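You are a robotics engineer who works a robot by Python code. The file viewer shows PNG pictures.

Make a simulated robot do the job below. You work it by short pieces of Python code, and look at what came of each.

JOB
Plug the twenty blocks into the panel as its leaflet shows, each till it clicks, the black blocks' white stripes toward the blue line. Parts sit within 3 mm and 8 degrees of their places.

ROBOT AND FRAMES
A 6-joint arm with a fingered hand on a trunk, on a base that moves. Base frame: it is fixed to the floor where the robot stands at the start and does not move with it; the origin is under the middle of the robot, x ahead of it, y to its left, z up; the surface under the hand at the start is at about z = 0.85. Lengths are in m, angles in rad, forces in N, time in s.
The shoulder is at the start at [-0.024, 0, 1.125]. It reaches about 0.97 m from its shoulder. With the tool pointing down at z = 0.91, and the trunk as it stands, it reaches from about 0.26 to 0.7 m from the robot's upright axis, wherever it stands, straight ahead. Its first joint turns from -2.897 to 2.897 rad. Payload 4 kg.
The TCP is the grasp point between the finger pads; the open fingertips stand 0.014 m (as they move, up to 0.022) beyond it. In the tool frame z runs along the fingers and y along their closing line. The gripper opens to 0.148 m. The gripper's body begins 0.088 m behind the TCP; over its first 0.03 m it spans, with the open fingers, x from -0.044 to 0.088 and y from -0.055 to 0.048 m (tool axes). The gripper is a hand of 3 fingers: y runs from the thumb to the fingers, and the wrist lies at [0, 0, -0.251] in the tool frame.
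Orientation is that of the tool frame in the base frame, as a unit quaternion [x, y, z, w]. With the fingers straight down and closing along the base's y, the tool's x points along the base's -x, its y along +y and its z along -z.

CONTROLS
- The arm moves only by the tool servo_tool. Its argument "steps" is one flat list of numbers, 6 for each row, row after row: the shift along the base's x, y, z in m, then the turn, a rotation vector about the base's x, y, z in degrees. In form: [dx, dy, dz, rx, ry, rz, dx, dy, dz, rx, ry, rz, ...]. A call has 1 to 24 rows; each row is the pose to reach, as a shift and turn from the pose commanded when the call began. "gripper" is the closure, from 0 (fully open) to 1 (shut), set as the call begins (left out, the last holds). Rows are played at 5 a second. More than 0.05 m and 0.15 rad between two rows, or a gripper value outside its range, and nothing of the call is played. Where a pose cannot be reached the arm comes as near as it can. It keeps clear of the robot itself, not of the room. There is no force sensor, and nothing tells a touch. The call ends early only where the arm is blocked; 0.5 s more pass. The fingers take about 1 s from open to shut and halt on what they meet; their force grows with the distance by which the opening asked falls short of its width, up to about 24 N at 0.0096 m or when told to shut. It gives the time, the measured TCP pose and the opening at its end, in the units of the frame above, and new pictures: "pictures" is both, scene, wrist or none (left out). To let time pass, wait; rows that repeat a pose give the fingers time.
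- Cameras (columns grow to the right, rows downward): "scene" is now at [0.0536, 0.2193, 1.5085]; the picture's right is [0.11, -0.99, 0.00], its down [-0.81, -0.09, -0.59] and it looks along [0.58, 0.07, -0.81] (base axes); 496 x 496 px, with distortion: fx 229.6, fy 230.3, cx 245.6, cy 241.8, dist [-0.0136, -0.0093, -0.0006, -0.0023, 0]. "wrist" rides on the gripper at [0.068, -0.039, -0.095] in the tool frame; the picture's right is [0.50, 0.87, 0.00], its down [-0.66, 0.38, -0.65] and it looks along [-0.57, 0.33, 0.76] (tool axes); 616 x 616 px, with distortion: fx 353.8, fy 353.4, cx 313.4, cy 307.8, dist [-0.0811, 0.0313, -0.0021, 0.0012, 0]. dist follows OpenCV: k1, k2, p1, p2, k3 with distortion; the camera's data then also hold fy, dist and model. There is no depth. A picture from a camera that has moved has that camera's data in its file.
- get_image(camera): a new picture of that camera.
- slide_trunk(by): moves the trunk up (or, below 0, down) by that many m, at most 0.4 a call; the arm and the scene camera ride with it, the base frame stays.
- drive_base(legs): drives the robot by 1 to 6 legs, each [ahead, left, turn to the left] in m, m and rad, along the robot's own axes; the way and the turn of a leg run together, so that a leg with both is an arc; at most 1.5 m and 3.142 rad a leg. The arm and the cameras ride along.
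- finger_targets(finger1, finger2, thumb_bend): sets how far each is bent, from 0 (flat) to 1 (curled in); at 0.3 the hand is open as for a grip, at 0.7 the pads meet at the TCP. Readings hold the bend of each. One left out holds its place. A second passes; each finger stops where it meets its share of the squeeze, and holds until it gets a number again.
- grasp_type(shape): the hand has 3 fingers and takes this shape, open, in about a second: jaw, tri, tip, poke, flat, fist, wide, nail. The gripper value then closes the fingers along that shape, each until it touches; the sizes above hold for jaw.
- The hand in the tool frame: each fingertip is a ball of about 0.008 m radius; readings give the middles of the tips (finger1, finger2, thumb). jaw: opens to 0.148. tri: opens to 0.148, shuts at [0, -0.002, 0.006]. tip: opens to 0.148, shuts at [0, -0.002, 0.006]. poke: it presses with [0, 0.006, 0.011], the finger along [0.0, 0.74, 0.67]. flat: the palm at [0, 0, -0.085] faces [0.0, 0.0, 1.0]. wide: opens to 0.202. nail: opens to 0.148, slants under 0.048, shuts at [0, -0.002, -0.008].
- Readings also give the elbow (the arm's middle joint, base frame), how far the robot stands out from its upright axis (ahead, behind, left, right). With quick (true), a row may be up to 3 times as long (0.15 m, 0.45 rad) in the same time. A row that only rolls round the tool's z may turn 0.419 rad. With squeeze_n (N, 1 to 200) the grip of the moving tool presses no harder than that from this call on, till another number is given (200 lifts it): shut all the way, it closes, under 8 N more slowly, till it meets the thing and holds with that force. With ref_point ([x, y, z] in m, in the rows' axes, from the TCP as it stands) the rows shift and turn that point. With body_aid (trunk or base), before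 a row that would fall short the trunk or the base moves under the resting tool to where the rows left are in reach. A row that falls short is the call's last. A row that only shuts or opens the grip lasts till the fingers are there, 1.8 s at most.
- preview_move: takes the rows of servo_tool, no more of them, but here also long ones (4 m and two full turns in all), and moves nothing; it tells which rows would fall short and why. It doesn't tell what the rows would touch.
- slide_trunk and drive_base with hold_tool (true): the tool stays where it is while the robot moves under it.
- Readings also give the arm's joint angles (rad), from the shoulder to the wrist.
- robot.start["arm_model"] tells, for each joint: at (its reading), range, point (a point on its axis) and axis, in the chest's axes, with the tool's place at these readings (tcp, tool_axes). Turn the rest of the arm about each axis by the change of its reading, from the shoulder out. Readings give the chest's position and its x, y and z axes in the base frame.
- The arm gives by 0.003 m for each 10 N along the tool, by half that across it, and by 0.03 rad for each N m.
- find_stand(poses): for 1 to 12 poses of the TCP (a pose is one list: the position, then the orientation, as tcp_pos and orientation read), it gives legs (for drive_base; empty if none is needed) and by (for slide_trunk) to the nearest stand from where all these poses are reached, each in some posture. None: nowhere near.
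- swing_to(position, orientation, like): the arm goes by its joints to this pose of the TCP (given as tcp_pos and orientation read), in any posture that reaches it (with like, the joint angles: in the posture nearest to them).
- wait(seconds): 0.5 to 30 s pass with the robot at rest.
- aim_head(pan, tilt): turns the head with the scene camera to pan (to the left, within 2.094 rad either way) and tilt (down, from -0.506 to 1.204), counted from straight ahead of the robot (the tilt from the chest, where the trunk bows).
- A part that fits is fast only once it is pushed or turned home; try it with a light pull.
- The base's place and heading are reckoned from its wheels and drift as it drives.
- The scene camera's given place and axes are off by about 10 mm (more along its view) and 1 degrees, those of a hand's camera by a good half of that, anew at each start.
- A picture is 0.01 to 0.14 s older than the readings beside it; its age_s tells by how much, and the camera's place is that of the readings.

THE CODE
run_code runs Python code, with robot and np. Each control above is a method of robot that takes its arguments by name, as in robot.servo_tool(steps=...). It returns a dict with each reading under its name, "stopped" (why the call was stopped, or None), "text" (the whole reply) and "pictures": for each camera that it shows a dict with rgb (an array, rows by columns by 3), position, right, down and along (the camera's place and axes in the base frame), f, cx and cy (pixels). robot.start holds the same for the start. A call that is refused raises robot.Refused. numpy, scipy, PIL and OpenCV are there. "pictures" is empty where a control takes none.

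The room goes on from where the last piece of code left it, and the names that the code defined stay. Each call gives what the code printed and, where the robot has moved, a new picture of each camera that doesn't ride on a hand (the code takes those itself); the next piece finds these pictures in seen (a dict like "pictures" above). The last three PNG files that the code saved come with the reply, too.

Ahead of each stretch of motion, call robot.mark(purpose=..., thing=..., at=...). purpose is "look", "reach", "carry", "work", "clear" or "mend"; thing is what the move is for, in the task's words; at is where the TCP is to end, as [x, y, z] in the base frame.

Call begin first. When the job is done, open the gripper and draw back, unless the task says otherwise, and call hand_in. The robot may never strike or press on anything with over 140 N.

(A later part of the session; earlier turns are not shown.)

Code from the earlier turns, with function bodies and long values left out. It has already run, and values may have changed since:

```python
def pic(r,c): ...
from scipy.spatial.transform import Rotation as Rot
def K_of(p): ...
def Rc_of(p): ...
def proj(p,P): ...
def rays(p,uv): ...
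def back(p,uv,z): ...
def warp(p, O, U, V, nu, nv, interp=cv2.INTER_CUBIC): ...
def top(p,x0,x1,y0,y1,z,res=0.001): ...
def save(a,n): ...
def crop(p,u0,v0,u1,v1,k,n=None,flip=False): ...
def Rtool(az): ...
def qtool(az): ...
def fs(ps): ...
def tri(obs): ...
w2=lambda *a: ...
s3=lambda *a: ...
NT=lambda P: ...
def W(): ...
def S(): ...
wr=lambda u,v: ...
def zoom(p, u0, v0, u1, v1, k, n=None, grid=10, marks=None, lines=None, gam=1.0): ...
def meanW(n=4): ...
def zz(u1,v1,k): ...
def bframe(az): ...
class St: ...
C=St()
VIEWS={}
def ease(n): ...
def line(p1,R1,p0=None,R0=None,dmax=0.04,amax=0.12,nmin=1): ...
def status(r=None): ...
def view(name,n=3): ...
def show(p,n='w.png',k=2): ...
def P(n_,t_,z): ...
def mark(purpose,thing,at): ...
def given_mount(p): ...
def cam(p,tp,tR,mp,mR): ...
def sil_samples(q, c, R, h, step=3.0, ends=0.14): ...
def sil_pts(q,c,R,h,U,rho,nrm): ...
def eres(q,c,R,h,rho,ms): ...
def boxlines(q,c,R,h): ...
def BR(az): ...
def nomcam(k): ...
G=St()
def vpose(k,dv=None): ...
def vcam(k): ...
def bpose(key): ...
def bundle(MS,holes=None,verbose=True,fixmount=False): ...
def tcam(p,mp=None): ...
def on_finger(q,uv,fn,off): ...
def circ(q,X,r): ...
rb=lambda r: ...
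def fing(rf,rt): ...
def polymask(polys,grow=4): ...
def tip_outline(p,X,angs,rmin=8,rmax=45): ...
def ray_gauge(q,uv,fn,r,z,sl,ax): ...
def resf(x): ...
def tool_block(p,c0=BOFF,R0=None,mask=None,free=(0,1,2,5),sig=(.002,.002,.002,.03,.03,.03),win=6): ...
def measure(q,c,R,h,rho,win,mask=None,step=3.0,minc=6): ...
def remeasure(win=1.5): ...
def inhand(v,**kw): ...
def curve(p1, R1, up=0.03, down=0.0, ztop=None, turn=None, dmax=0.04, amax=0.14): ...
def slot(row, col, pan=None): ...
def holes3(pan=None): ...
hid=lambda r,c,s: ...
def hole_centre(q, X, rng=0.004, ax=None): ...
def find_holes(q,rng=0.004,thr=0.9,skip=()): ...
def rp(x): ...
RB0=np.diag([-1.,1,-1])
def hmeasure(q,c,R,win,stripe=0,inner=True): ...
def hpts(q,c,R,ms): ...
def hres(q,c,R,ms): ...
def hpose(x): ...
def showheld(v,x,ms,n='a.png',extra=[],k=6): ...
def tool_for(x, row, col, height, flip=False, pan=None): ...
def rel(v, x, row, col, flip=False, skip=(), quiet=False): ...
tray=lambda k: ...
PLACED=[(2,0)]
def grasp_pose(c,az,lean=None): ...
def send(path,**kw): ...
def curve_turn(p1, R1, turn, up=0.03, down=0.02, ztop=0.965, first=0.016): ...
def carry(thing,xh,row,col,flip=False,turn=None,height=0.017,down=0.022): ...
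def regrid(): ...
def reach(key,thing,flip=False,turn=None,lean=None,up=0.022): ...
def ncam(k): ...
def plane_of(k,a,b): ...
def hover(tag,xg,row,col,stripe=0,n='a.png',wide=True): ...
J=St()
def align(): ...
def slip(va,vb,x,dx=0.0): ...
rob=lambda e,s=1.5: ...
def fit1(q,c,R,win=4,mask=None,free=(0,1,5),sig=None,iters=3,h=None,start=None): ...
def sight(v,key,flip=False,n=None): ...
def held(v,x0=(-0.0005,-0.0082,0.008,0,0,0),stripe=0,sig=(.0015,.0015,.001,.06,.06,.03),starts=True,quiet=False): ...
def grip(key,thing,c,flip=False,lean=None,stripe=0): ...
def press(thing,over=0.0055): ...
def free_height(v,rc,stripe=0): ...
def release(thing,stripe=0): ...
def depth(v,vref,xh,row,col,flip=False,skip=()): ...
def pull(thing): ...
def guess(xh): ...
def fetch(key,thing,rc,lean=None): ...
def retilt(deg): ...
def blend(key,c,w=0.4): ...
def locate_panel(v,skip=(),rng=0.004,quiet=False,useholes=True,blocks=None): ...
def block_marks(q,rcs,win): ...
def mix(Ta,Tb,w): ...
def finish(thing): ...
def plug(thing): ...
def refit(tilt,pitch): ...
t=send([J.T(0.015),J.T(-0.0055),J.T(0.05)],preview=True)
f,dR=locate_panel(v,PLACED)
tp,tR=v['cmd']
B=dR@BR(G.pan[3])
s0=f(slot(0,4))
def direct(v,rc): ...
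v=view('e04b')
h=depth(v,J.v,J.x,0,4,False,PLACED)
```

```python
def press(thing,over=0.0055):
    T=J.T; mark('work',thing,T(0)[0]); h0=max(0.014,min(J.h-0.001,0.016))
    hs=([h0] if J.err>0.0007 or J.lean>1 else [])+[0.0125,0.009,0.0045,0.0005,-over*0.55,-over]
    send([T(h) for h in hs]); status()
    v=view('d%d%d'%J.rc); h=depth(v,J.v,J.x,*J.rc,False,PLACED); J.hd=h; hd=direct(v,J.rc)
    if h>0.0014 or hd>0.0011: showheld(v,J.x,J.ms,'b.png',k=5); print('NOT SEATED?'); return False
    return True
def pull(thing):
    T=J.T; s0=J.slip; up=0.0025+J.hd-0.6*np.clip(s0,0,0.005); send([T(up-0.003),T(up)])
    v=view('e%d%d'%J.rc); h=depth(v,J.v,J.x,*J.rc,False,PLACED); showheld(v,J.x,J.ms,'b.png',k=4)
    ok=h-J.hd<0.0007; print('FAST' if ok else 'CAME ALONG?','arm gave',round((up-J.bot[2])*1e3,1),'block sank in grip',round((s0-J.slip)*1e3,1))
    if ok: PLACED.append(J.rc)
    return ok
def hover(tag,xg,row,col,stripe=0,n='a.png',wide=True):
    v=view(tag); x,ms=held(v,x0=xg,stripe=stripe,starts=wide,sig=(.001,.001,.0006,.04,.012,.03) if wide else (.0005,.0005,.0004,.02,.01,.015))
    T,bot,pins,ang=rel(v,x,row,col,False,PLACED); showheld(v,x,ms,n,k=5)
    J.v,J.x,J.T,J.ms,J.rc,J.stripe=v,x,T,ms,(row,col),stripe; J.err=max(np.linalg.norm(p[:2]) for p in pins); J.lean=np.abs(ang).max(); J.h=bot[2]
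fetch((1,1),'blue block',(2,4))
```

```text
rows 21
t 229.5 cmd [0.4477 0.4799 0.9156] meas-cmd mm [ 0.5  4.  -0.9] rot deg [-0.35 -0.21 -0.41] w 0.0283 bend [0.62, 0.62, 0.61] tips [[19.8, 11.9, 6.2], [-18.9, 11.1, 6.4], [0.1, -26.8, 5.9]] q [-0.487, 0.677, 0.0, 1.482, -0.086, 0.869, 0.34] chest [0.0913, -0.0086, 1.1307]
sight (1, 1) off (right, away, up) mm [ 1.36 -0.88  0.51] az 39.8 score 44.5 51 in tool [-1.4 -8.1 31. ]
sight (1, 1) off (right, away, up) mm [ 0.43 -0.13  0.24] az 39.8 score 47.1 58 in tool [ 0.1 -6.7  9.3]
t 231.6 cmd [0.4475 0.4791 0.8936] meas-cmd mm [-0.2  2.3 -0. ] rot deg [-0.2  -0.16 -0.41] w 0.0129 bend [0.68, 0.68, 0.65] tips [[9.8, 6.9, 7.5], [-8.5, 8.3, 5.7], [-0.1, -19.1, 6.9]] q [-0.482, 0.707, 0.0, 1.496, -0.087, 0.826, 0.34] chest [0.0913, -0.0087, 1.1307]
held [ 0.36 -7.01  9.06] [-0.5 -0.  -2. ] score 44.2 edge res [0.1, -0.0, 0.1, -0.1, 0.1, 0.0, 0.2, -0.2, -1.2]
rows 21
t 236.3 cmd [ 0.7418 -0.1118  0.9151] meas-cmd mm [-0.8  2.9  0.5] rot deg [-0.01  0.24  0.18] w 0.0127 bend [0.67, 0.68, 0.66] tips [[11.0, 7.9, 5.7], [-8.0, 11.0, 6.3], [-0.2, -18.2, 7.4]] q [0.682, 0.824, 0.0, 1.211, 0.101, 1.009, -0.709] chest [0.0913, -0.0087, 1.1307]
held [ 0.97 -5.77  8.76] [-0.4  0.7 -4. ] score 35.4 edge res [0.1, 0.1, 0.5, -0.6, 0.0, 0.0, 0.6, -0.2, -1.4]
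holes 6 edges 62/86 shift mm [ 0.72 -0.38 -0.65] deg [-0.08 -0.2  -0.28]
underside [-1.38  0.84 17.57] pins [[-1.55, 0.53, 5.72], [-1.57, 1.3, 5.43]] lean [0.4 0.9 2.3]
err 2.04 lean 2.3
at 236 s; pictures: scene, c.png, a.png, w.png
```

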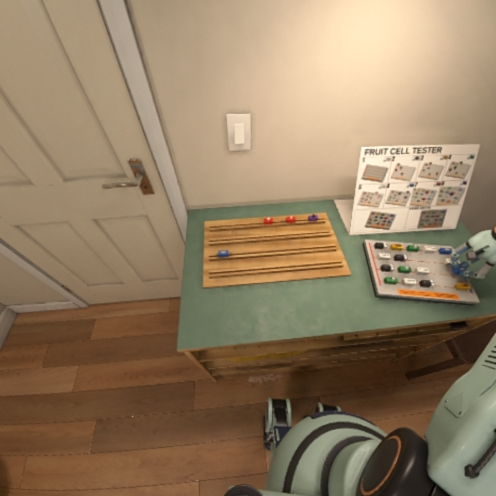

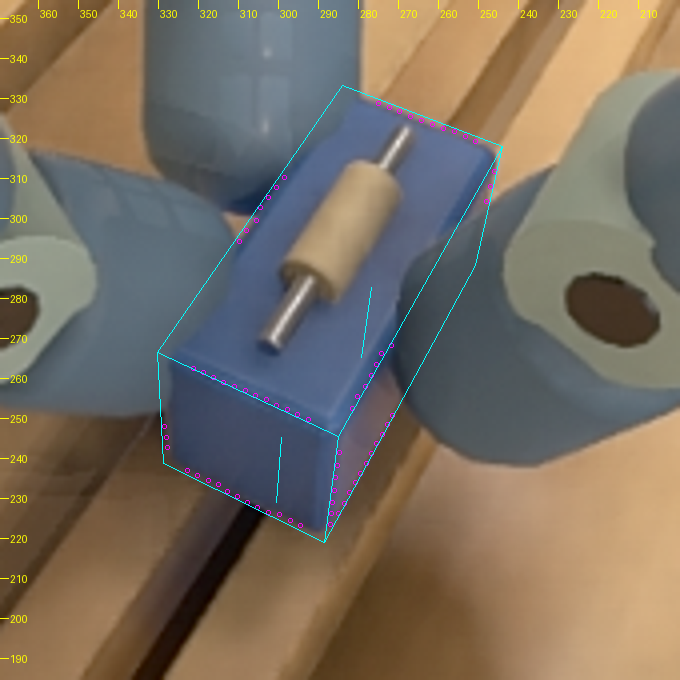

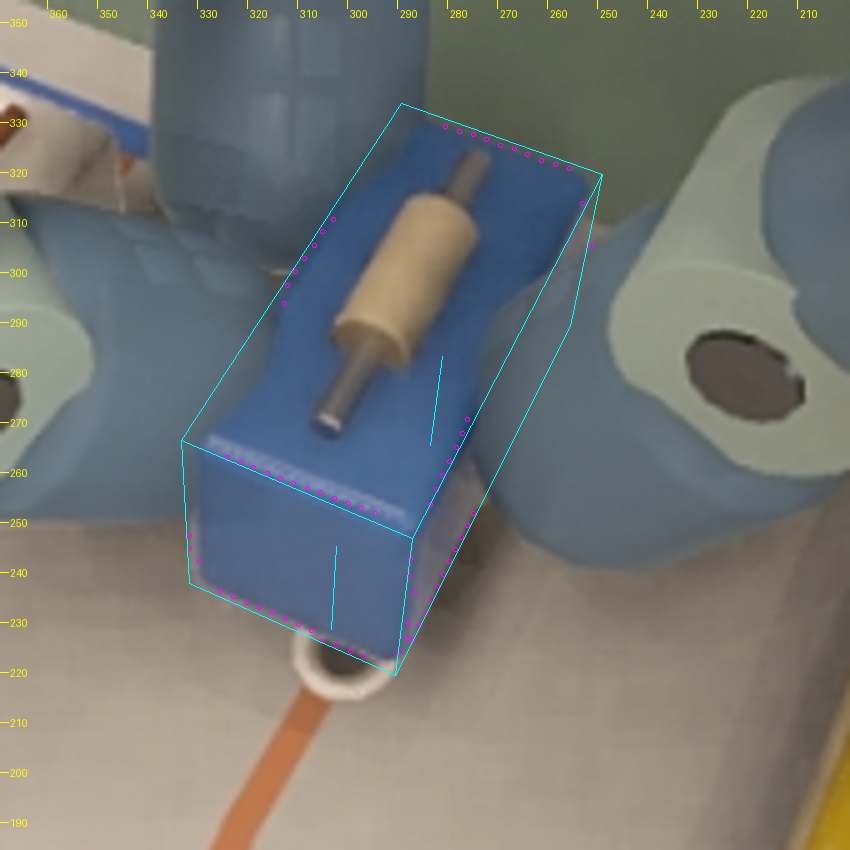

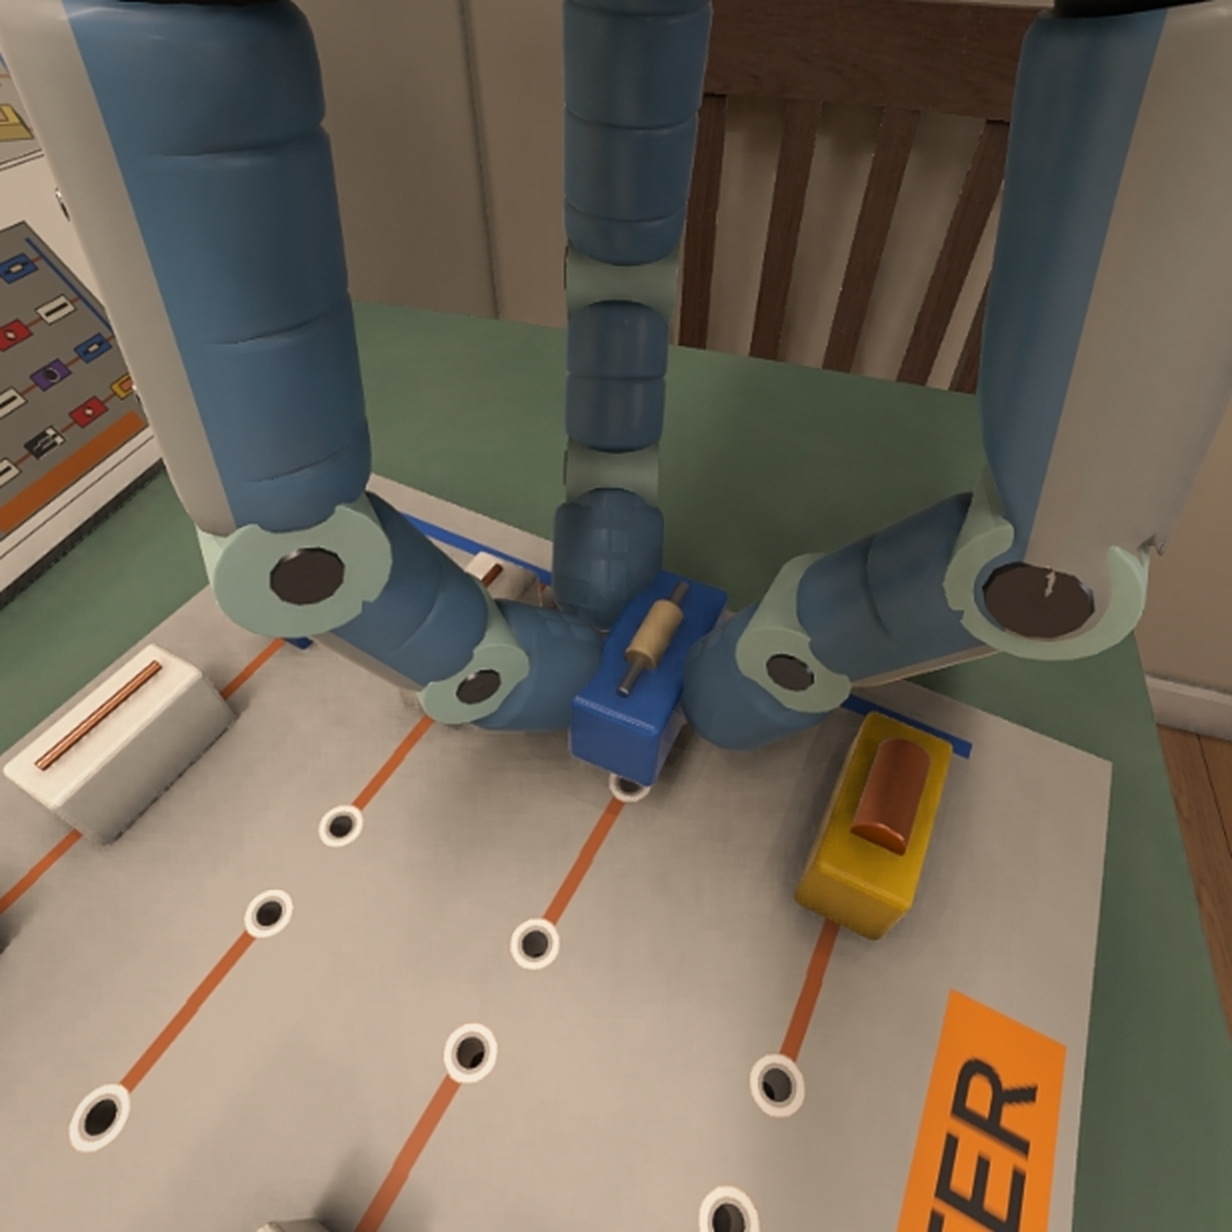

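```python
plug('blue block')
fetch((1,0),'blue block',(1,2))
```

```text
t 238.2 cmd [ 0.7416 -0.1133  0.892 ] meas-cmd mm [-0.9  2.4  1.7] rot deg [-0.11  0.15  0.18] w 0.0138 bend [0.67, 0.7, 0.65] tips [[10.0, 6.4, 7.0], [-4.6, 6.8, 4.7], [0.3, -19.4, 7.0]] q [0.675, 0.855, 0.0, 1.215, 0.082, 0.965, -0.651] chest [0.0908, -0.0087, 1.1307]
underside [ 0.66  1.01 -4.16] pins [[0.69, 1.03, -16.19], [0.69, 0.99, -16.14]] lean [ 0.  -0.2 -0.1]
slip px [-10.05   9.59] -> up, across mm [ 7.59 -3.43] match 0.62
  => underside now 3.43 across -2.42
  direct fit: underside 3.57
NOT SEATED?
Traceback (most recent call last):
  File "code75", line 2, in <module>
    plug('blue block')
    ~~~~^^^^^^^^^^^^^^
  File "code70", line 8, in plug
    finish(thing)
    ~~~~~~^^^^^^^
  File "code68", line 6, in finish
    if not ok: raise RuntimeError('not fast')
               ^^^^^^^^^^^^^^^^^^^^^^^^^^^^^^
RuntimeError: not fast
at 238 s; pictures: scene, b.png
```

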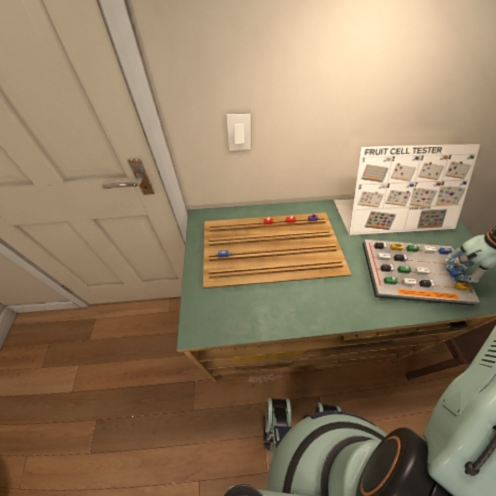

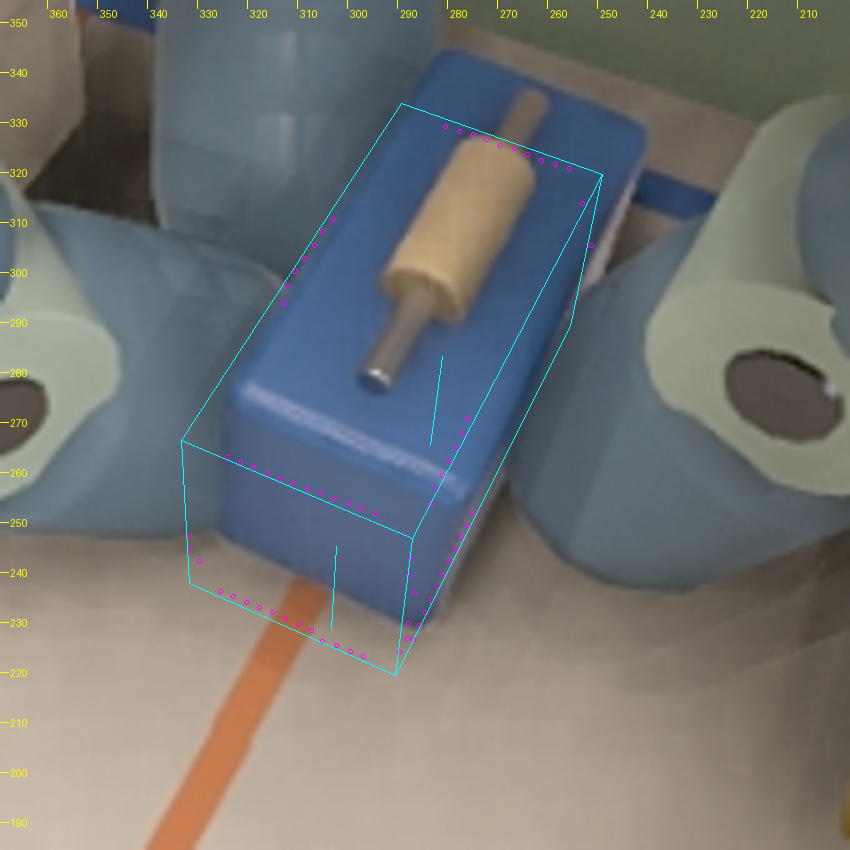

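```python
def regrip_look(thing,rc):
    xn=np.array([0,-0.0073,0.0095,0,0,0]); Tn,_,_,_=rel(J.v,xn,*rc,False,PLACED,quiet=True)
    mark('mend',thing,Tn(0.002)[0]); fing(20,26.5); status()
    send(line(*Tn(0.002),nmin=2)); status()
    v=view('r%d%d'%rc); h=free_height(v,rc); zoom(J.fimg[0],200,185,370,355,5,'b.png',lines=J.fimg[1],marks=J.fimg[2],gam=0.7)
    f,dR=locate_panel(v,PLACED); print('in tool',(C.R.T@(f(slot(*rc))+[0,0,h+G.h[2]]-C.p)*1e3).round(1)); return h
h=regrip_look('blue block',(2,4))
```

```text
underside [-0.35 -0.78 16.83] pins [[-0.38, -0.49, 4.85], [-0.39, -1.05, 4.8]] lean [ 0.   0.2 -1.7]
t 239.5 cmd [ 0.7416 -0.1133  0.892 ] meas-cmd mm [0.3 2.2 2.6] rot deg [-0.05  0.25  0.18] w 0.0262 bend [0.65, 0.64, 0.61] tips [[12.3, 10.9, 6.6], [-14.7, 13.8, 4.4], [-0.6, -27.4, 7.9]] q [0.674, 0.857, 0.0, 1.211, 0.079, 0.97, -0.651] chest [0.0908, -0.0086, 1.1307]
t 240.4 cmd [ 0.7426 -0.1115  0.9003] meas-cmd mm [-0.3  1.4  0.3] rot deg [ 0.06 -0.05  0.22] w 0.0259 bend [0.63, 0.63, 0.62] tips [[18.6, 10.0, 6.5], [-17.1, 13.1, 5.1], [-0.3, -25.8, 8.3]] q [0.679, 0.846, 0.0, 1.213, 0.099, 0.976, -0.738] chest [0.0913, -0.0087, 1.1307]
let go (2, 4) underside [-0.02 -0.31  1.47] lean [-0.3 -0.3 -0.1] 61 holes 5
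holes 5 edges 65/79 shift mm [-0.69  0.51  0.18] deg [ 0.03 -0.01 -0.27]
in tool [ 1.5 -8.2  9.2]
at 240 s; pictures: scene, b.png
```

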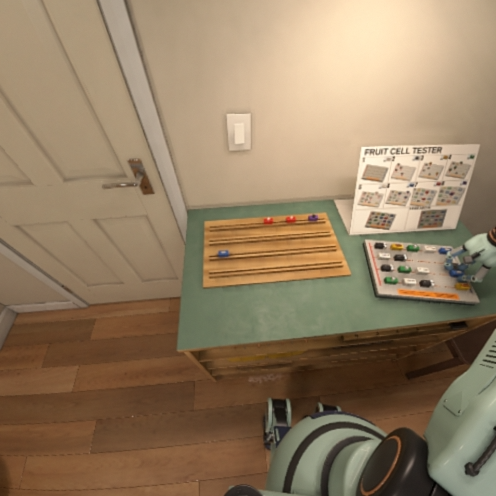

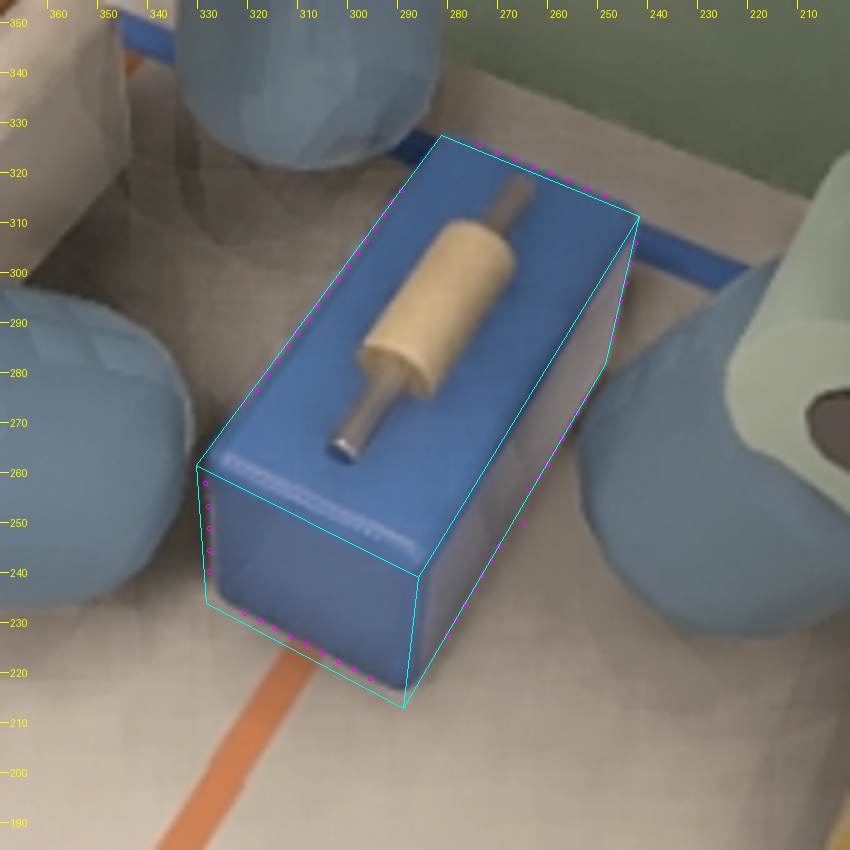

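```python
def regrip_press(thing,rc,x0):
    fing(10.5,15.5); status()
    hover('s%d%d'%rc,np.array(x0),*rc)
    T=J.T; send([T(0.0015),T(-0.001),T(-0.0035),T(-0.0058)]); status()
    v=view('t%d%d'%rc); J.hd=depth(v,J.v,J.x,*rc,False,PLACED); hd=direct(v,rc)
    if J.hd>0.0014 or hd>0.0011: showheld(v,J.x,J.ms,'b.png',k=5); raise RuntimeError('not seated')
    if not pull(thing): raise RuntimeError('came along')
    release(thing)
regrip_press('blue block',(2,4),[0.0012,-0.007,0.0088,0.02,0,0])
```

```text
t 241.4 cmd [ 0.7426 -0.1115  0.9003] meas-cmd mm [-0.1  1.4  0.3] rot deg [-0.09 -0.09  0.22] w 0.0135 bend [0.68, 0.68, 0.64] tips [[9.8, 7.0, 6.3], [-8.6, 6.8, 5.7], [-0.1, -19.9, 5.8]] q [0.679, 0.846, 0.0, 1.213, 0.099, 0.976, -0.737] chest [0.0913, -0.0087, 1.1307]
held [ 1.5  -8.31  7.63] [ 5.3 -0.  -0.2] score 33.4 edge res [0.0, -0.1, 0.7, -1.5, 0.1, -0.1, 1.7, 0.5, 0.2]
holes 5 edges 55/69 shift mm [-0.85  0.56  0.21] deg [ 0.04  0.05 -0.23]
underside [ 0.17 -0.79  3.02] pins [[0.22, -1.9, -8.97], [0.22, -1.84, -8.9]] lean [-5.2 -0.2  0.1]
t 242.7 cmd [ 0.7419 -0.1118  0.8922] meas-cmd mm [-0.3  0.3  4.1] rot deg [-0.19 -0.13 -0.01] w 0.0138 bend [0.67, 0.67, 0.65] tips [[11.4, 7.9, 6.2], [-11.3, 7.7, 4.9], [0.7, -18.7, 6.4]] q [0.703, 0.808, 0.0, 1.314, 0.188, 0.853, -0.817] chest [0.0908, -0.0076, 1.1282]
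underside [-0.06 -1.55 -1.29] pins [[-0.04, -1.53, -13.3], [-0.04, -1.58, -13.28]] lean [-0.  -0.1 -0.2]
slip px [3.98 4.05] -> up, across mm [1.2  1.47] match 0.9
  => underside now -0.09 across -0.08
  direct fit: underside 0.46
underside [-0.26 -0.93  0.74] pins [[-0.27, -0.96, -11.26], [-0.27, -1.01, -11.26]] lean [-0.2  0.  -0.1]
slip px [ 1.58 -0.35] -> up, across mm [-0.81  0.74] match 0.89
  => underside now -0.07 across -0.19
FAST arm gave 0.9 block sank in grip 2.0
let go (2, 4) underside [-0.1  -0.13  0.57] lean [-0.4 -0.1 -0.1] 59 holes 5
at 245 s; pictures: scene, a.png, b.png
```

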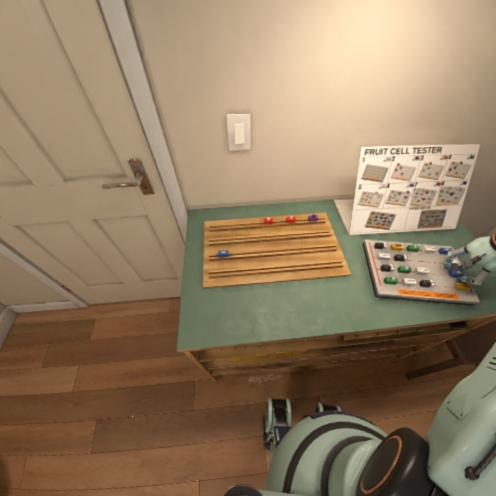

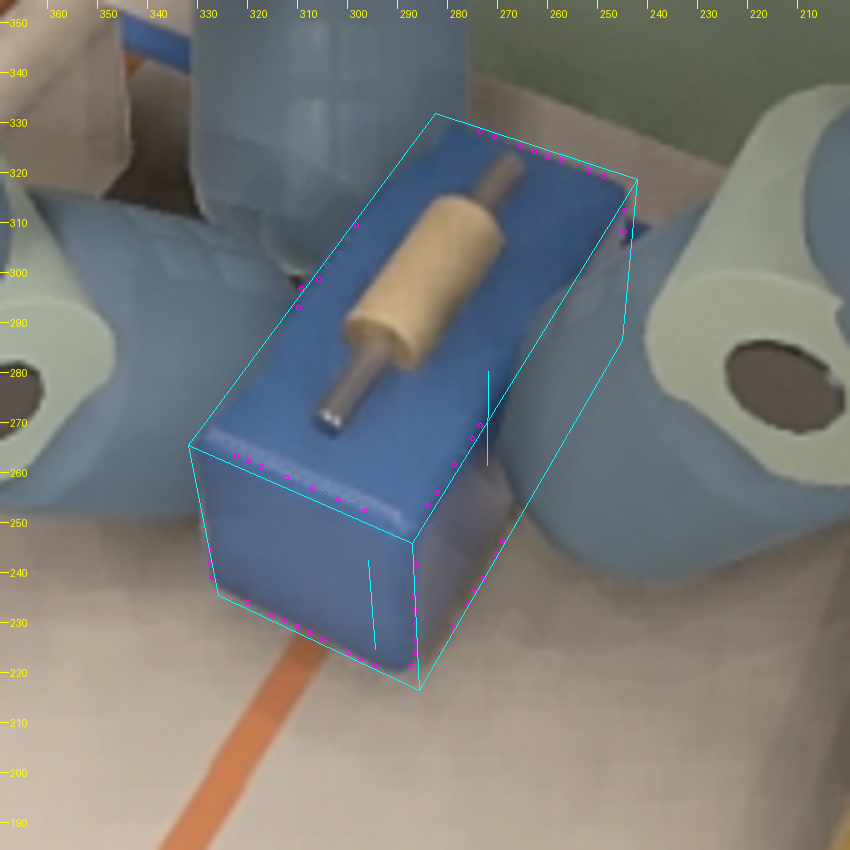

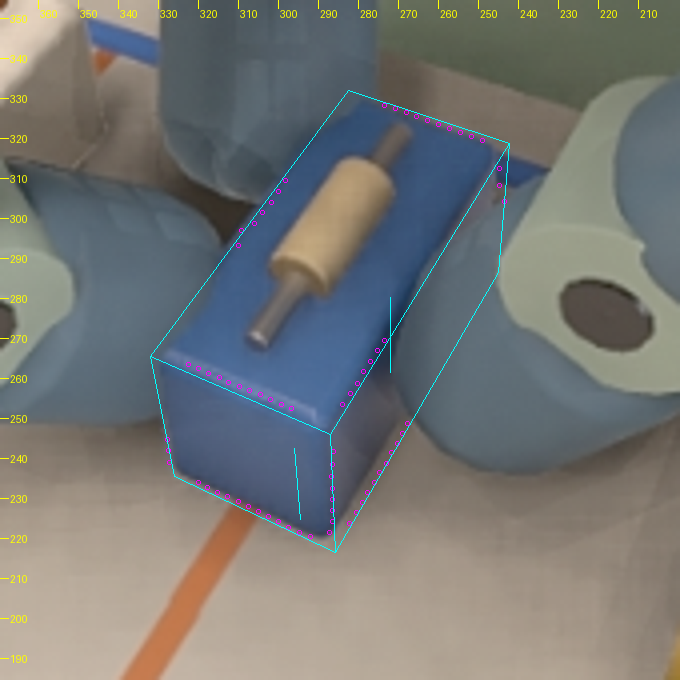

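```python
fetch((1,0),'blue block',(1,2))
```

```text
rows 23
t 249.7 cmd [0.3937 0.5451 0.9156] meas-cmd mm [0.9 0.6 0.5] rot deg [ 0.1  -0.05 -0.05] w 0.0279 bend [0.62, 0.62, 0.6] tips [[19.8, 11.5, 6.6], [-19.0, 12.5, 5.9], [-0.3, -26.5, 5.7]] q [-0.618, 0.744, 0.0, 1.363, -0.096, 0.929, 0.469] chest [0.0914, -0.0076, 1.1292]
sight (1, 0) off (right, away, up) mm [-1.37  0.43 -0.09] az 39.8 score 53.0 57 in tool [ 1.4 -6.8 31.6]
sight (1, 0) off (right, away, up) mm [-1.88  0.56  0.07] az 39.7 score 48.8 58 in tool [ 1.3 -6.5  9.4]
t 252.0 cmd [0.3932 0.5455 0.8936] meas-cmd mm [ 1.   1.1 -0.3] rot deg [ 0.15  0.05 -0.05] w 0.0134 bend [0.67, 0.67, 0.65] tips [[9.9, 6.5, 7.1], [-9.6, 7.2, 6.9], [-0.3, -19.0, 6.6]] q [-0.616, 0.777, 0.0, 1.368, -0.099, 0.887, 0.471] chest [0.0914, -0.0076, 1.1292]
held [ 1.82 -7.34  9.33] [-0.   0.1 -0.8] score 44.7 edge res [0.0, -0.0, 0.3, -0.4, -0.0, 0.0, 0.1, -0.1, -1.4]
rows 21
t 256.5 cmd [0.7298 0.0027 0.9154] meas-cmd mm [ 1.1  0.1 -1.1] rot deg [-0.05 -0.18 -0.11] w 0.0131 bend [0.67, 0.67, 0.64] tips [[9.9, 6.5, 7.1], [-9.6, 7.2, 6.9], [0.2, -18.8, 5.9]] q [0.501, 0.745, 0.0, 1.346, 0.086, 0.923, -0.541] chest [0.0916, -0.0077, 1.1292]
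held [ 1.47 -7.22  9.33] [ 1.  -0.6 -1.6] score 42.1 edge res [0.0, -0.0, 0.9, 0.7, -0.0, -0.0, -0.3, 0.1, 1.0]
holes 4 edges 183/241 shift mm [-0.88  1.23  0.26] deg [-0.09 -0.04  0.01]
underside [ 1.92  0.26 16.34] pins [[2.04, 0.05, 4.25], [2.04, 0.31, 4.43]] lean [-0.4 -0.6  0.8]
err 2.06 lean 0.8
at 257 s; pictures: scene, c.png, a.png, w.png
```

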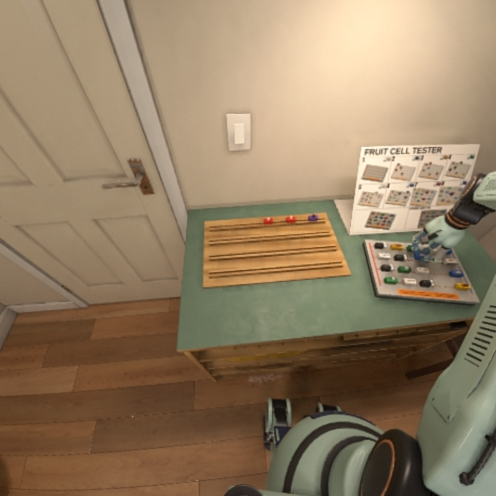

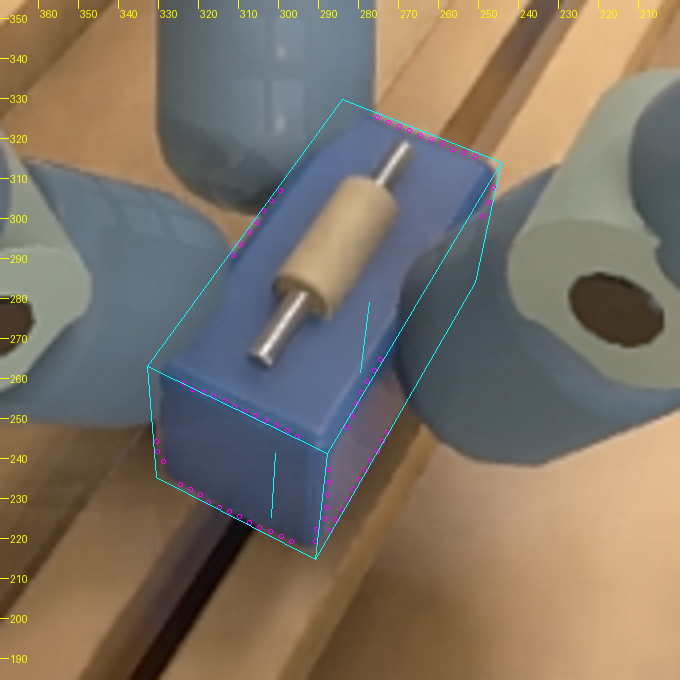

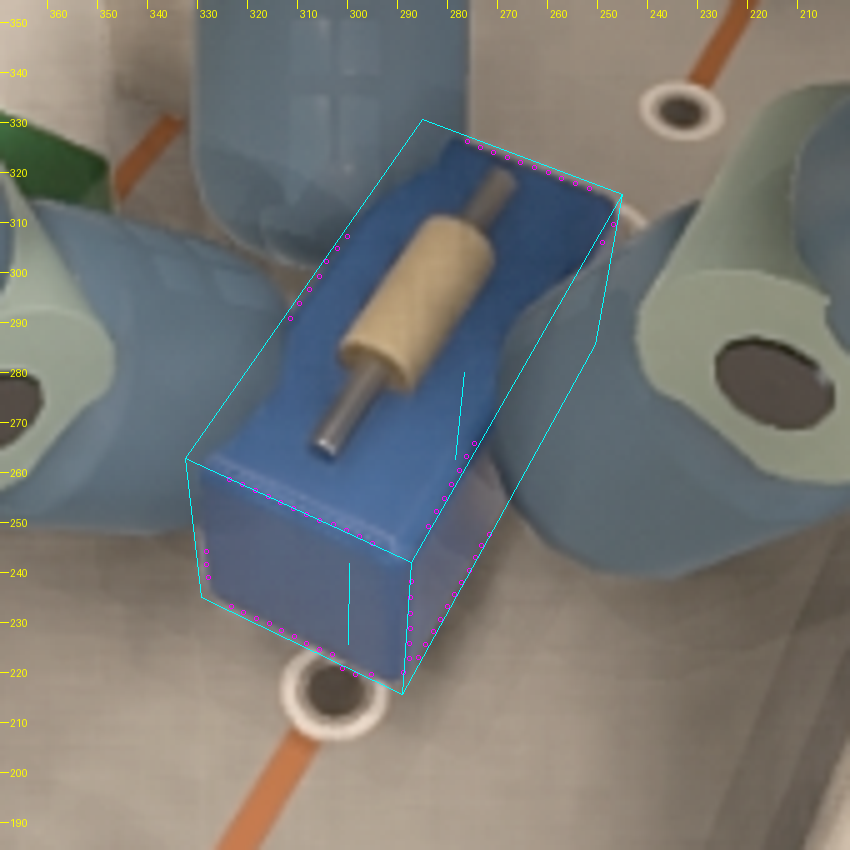

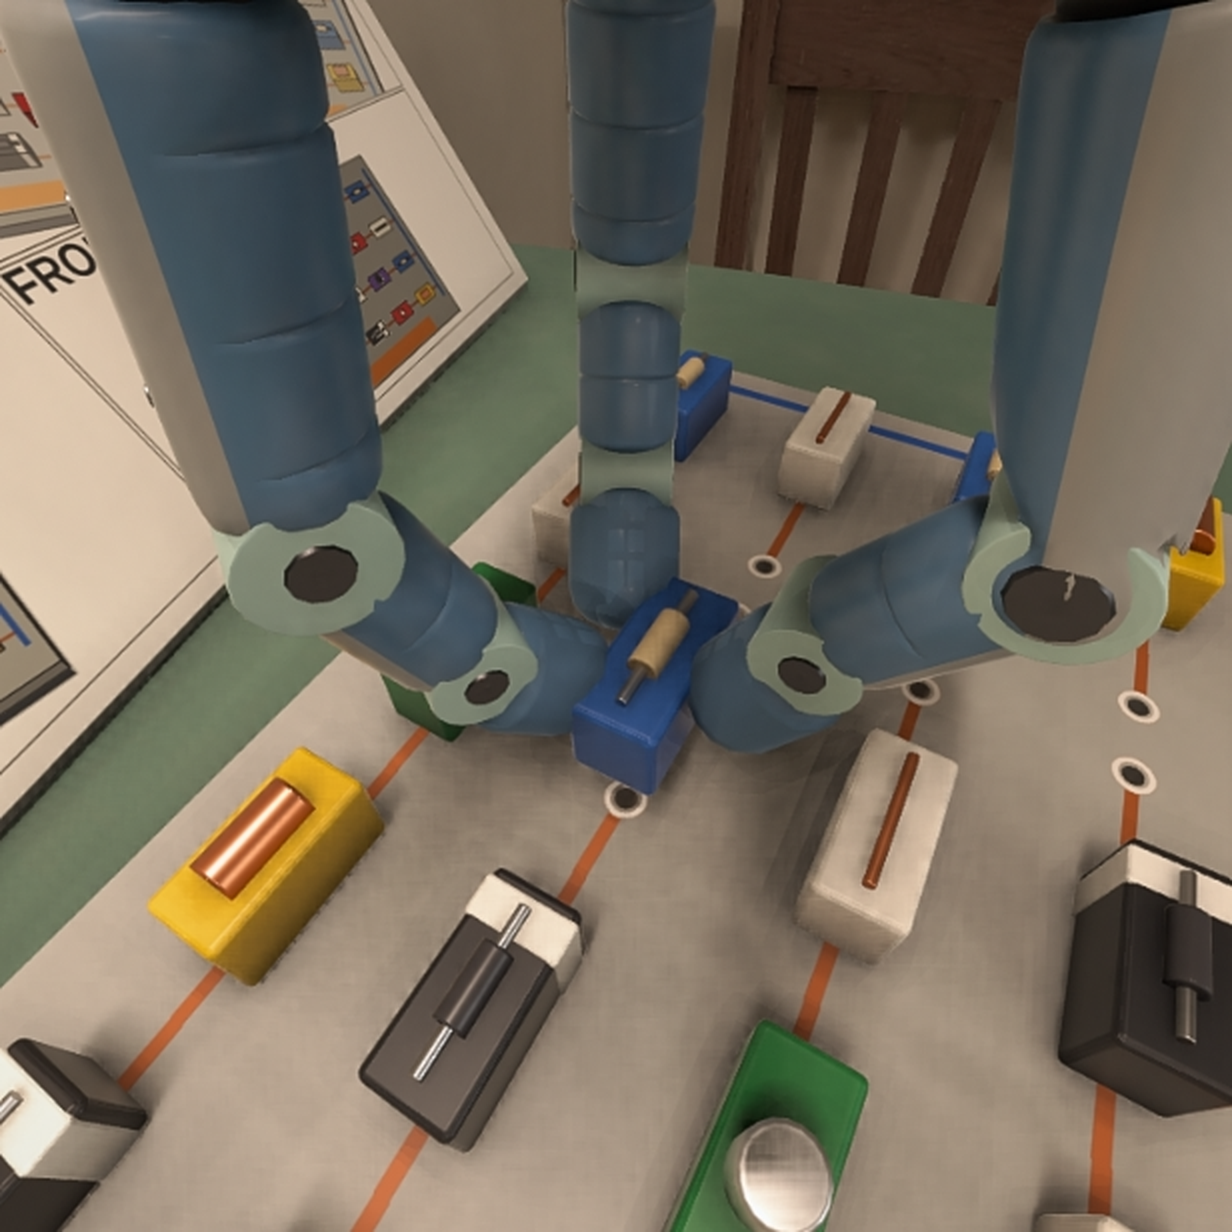

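```python
def plug(thing):
    Tm=lambda h,x=J.x.copy(),rc=J.rc:tool_for(x,*rc,h)
    if J.err>0.0018:
        mark('carry',thing,J.T(0)[0]); Ta=J.T; align(); print('aligned: err',round(J.err*1e3,2)); assert J.err<0.002; J.T=mix(Ta,J.T,0.72)
    else:
        Ts=J.T; J.T=lambda h:(Ts(h)[0]+0.2*(Tm(h)[0]-Ts(h)[0])*[1,1,0],Ts(h)[1])
    finish(thing)
plug('blue block')
fetch((3,3),'red block',(1,3))
```

```text
held [ 1.45 -7.23  9.39] [ 1.1 -0.8 -1.4] score 42.8 edge res [0.0, -0.0, 0.7, 0.6, -0.1, 0.0, -0.2, 0.1, 1.1]
holes 3 edges 185/243 shift mm [-1.15  1.25  0.15] deg [-0.05  0.1  -0.25]
underside [ 0.27  0.24 14.24] pins [[0.34, 0.23, 2.19], [0.34, 0.27, 2.29]] lean [ 0.  -0.3  0.1]
aligned: err 0.43
t 259.1 cmd [0.7285 0.004  0.8936] meas-cmd mm [1.4 2.  4.8] rot deg [ 0.12 -0.28 -0.02] w 0.0145 bend [0.68, 0.67, 0.65] tips [[10.4, 7.8, 6.3], [-10.6, 7.9, 5.7], [-0.9, -19.9, 7.3]] q [0.504, 0.77, 0.0, 1.354, 0.11, 0.89, -0.545] chest [0.0911, -0.0076, 1.1292]
underside [-0.32  0.1  -1.4 ] pins [[-0.34, 0.18, -13.38], [-0.34, 0.05, -13.42]] lean [ 0.1  0.1 -0.4]
slip px [-1.    4.32] -> up, across mm [ 2.04 -0.14] match 0.84
  => underside now 0.64 across -0.04
  direct fit: underside 0.42
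underside [-0.35 -0.05 -0.11] pins [[-0.39, -0.0, -12.08], [-0.39, -0.13, -12.14]] lean [-0.1  0.2 -0.4]
slip px [-0.66  1.98] -> up, across mm [ 0.7  -0.04] match 0.85
  => underside now 0.59 across -0.09
FAST arm gave 2.0 block sank in grip 1.3
let go (1, 2) underside [-0.03 -0.03  0.46] lean [-0.1 -0.  -0.7] 62 holes 3
rows 15
t 264.3 cmd [0.6554 0.4321 0.9156] meas-cmd mm [2.9 0.6 0.3] rot deg [-0.11  0.3  -0.2 ] w 0.0284 bend [0.62, 0.62, 0.6] tips [[19.8, 12.1, 6.3], [-20.0, 11.5, 6.0], [-0.6, -27.1, 6.3]] q [-0.183, 0.984, 0.0, 0.829, -0.024, 1.201, -0.009] chest [0.0914, -0.0076, 1.1292]
sight (3, 3) off (right, away, up) mm [-0.97  0.42  0.08] az 40.0 score 51.0 57 in tool [ 1.  -6.8 31.4]
sight (3, 3) off (right, away, up) mm [-0.55  1.1   0.4 ] az 39.6 score 40.5 55 in tool [ 0.2 -6.   9.1]
t 266.4 cmd [0.655  0.4323 0.8936] meas-cmd mm [ 1.9  0.9 -0.8] rot deg [-0.05  0.15 -0.2 ] w 0.0129 bend [0.68, 0.68, 0.64] tips [[8.3, 6.7, 7.5], [-8.2, 7.8, 6.7], [-0.2, -18.6, 6.0]] q [-0.183, 1.009, 0.0, 0.846, -0.024, 1.157, -0.007] chest [0.0915, -0.0075, 1.1292]
held [ 0.   -6.99  8.72] [ 1.7 -0.1  0. ] score 42.1 edge res [-0.1, -0.0, -0.1, -0.1, 0.1, -0.0, -0.2, 0.6, 2.1]
rows 17
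t 270.2 cmd [ 0.7541 -0.0432  0.915 ] meas-cmd mm [-0.4  3.  -1.4] rot deg [ 0.02  0.12 -0.11] w 0.0125 bend [0.68, 0.68, 0.64] tips [[9.9, 6.3, 6.5], [-8.6, 8.2, 7.3], [-0.2, -18.3, 6.6]] q [0.579, 0.808, 0.0, 1.232, 0.119, 0.962, -0.651] chest [0.0914, -0.0077, 1.1292]
held [ 0.19 -6.6   8.27] [ 3.9  0.4 -2.1] score 39.3 edge res [-0.1, 0.1, 1.0, -0.2, 0.1, -0.1, 0.2, -1.5, 2.2]
holes 4 edges 148/213 shift mm [-0.75 -0.52  1.1 ] deg [-0.03 -0.28  0.  ]
underside [-0.41  1.   15.99] pins [[-0.53, 0.28, 4.1], [-0.54, 1.0, 3.89]] lean [-1.7  0.6  2.2]
err 1.14 lean 2.2
at 270 s; pictures: scene, c.png, a.png, w.png
```

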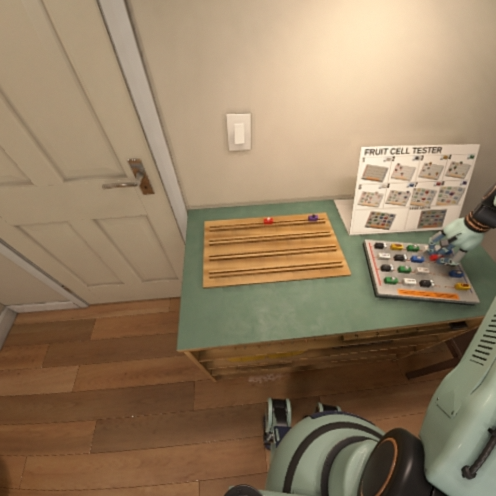

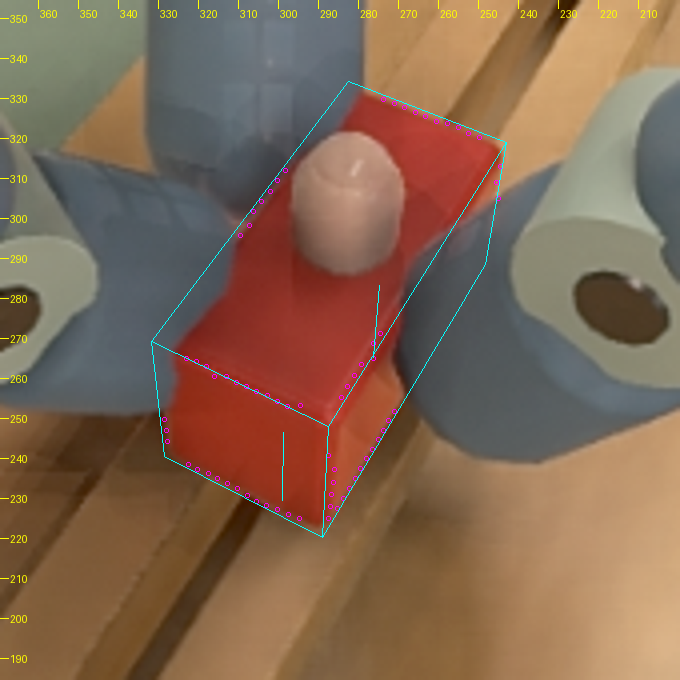

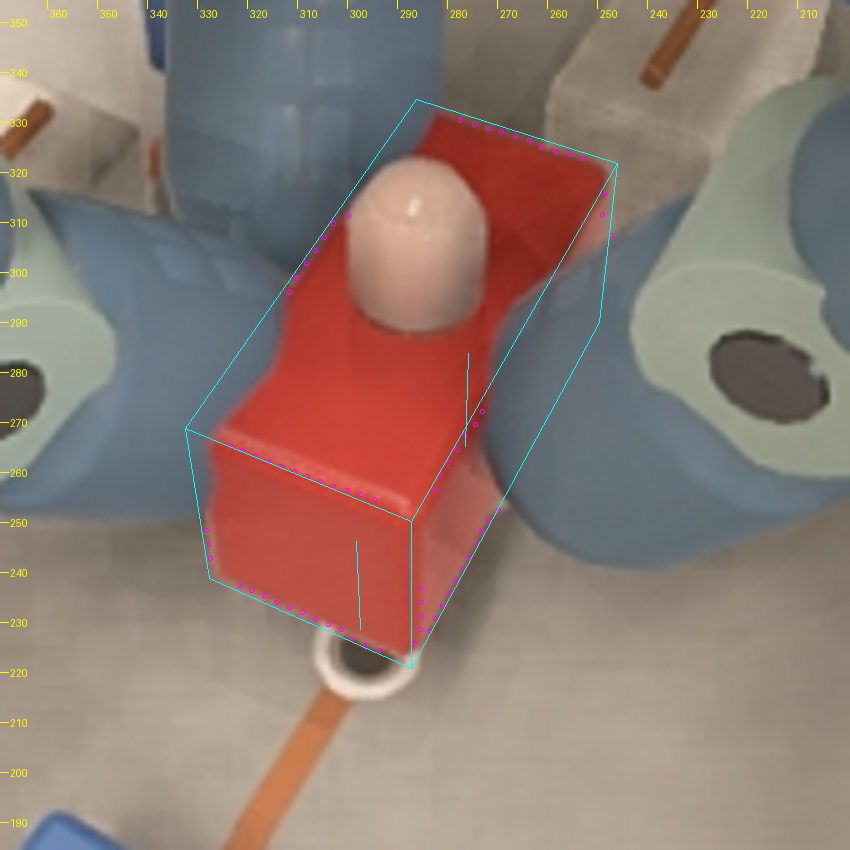

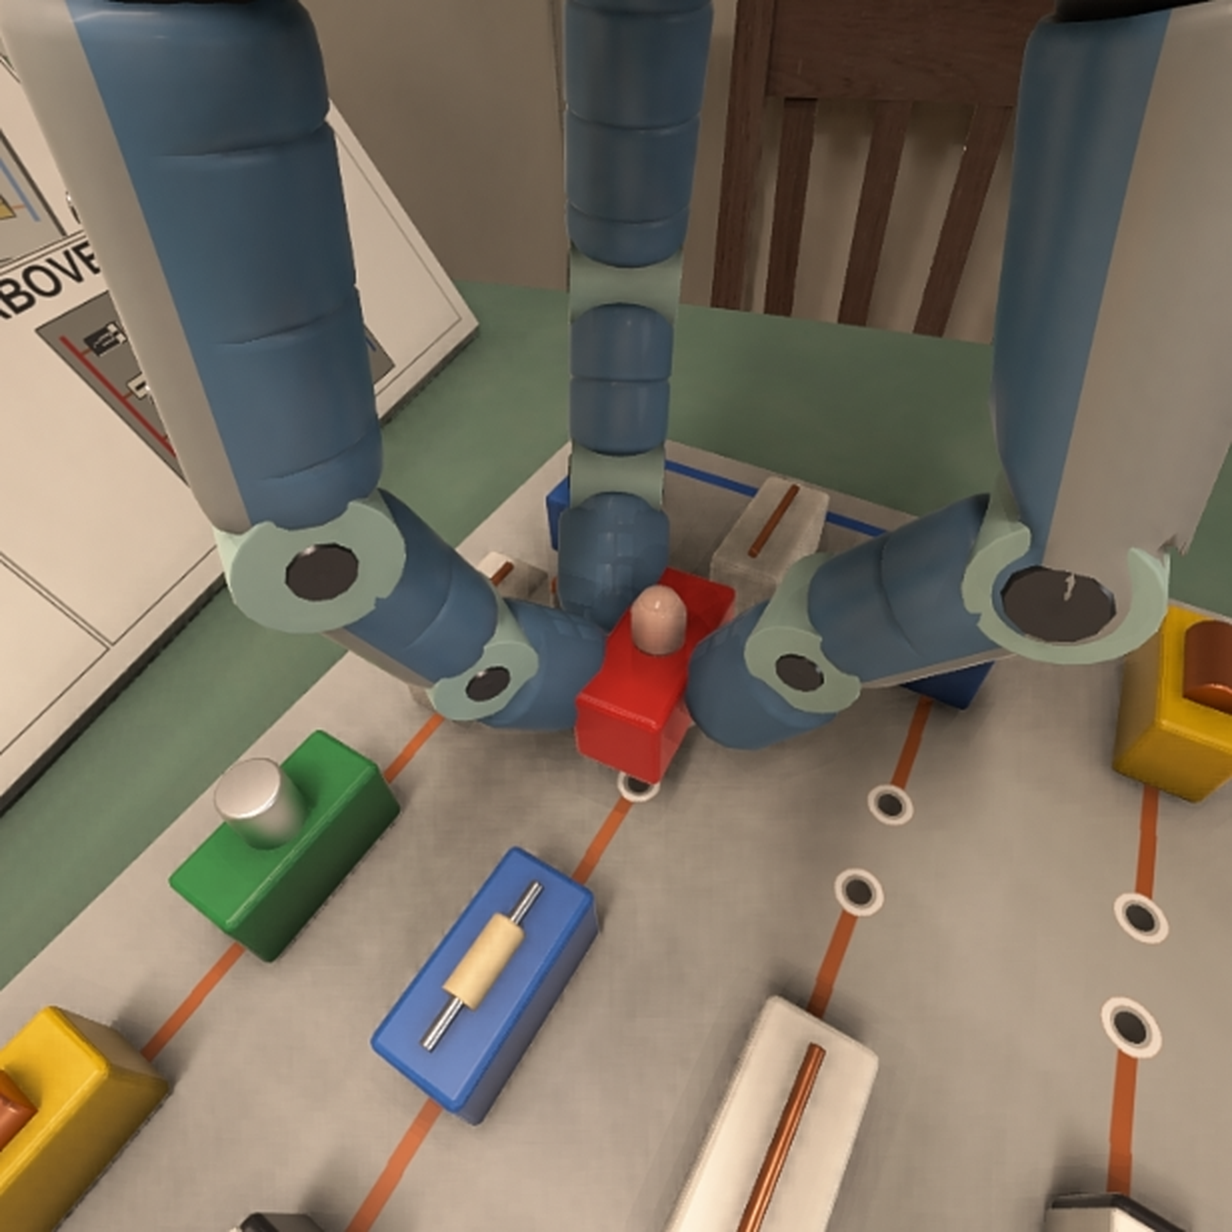

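```python
plug('red block')
fetch((3,2),'red block',(3,3))
```

```text
t 272.1 cmd [ 0.7532 -0.0442  0.8937] meas-cmd mm [0.5 0.1 1.8] rot deg [-0.1   0.13  0.01] w 0.0142 bend [0.67, 0.7, 0.66] tips [[12.4, 6.7, 6.3], [-4.3, 7.9, 5.3], [0.2, -19.3, 8.4]] q [0.583, 0.813, 0.0, 1.285, 0.133, 0.874, -0.628] chest [0.091, -0.0076, 1.1292]
holes 2 edges 171/223 shift mm [-0.82  0.82 -2.4 ] deg [ 0.02 -0.04  0.01]
underside [ 1.29 -0.27 -2.02] pins [[1.33, -0.23, -14.04], [1.33, -0.24, -13.99]] lean [ 0.2 -0.2 -0. ]
slip px [-1.7   2.82] -> up, across mm [ 3.34 -1.26] match 0.55
  => underside now 1.32 across -1.53
holes 2 edges 171/223 shift mm [-0.82  0.82 -2.4 ] deg [ 0.02 -0.04  0.01]
  direct fit: underside 1.87
NOT SEATED?
Traceback (most recent call last):
  File "code80", line 2, in <module>
    plug('red block')
    ~~~~^^^^^^^^^^^^^
  File "code79", line 8, in plug
    finish(thing)
    ~~~~~~^^^^^^^
  File "code68", line 6, in finish
    if not ok: raise RuntimeError('not fast')
               ^^^^^^^^^^^^^^^^^^^^^^^^^^^^^^
RuntimeError: not fast
at 272 s; pictures: scene, b.png
```

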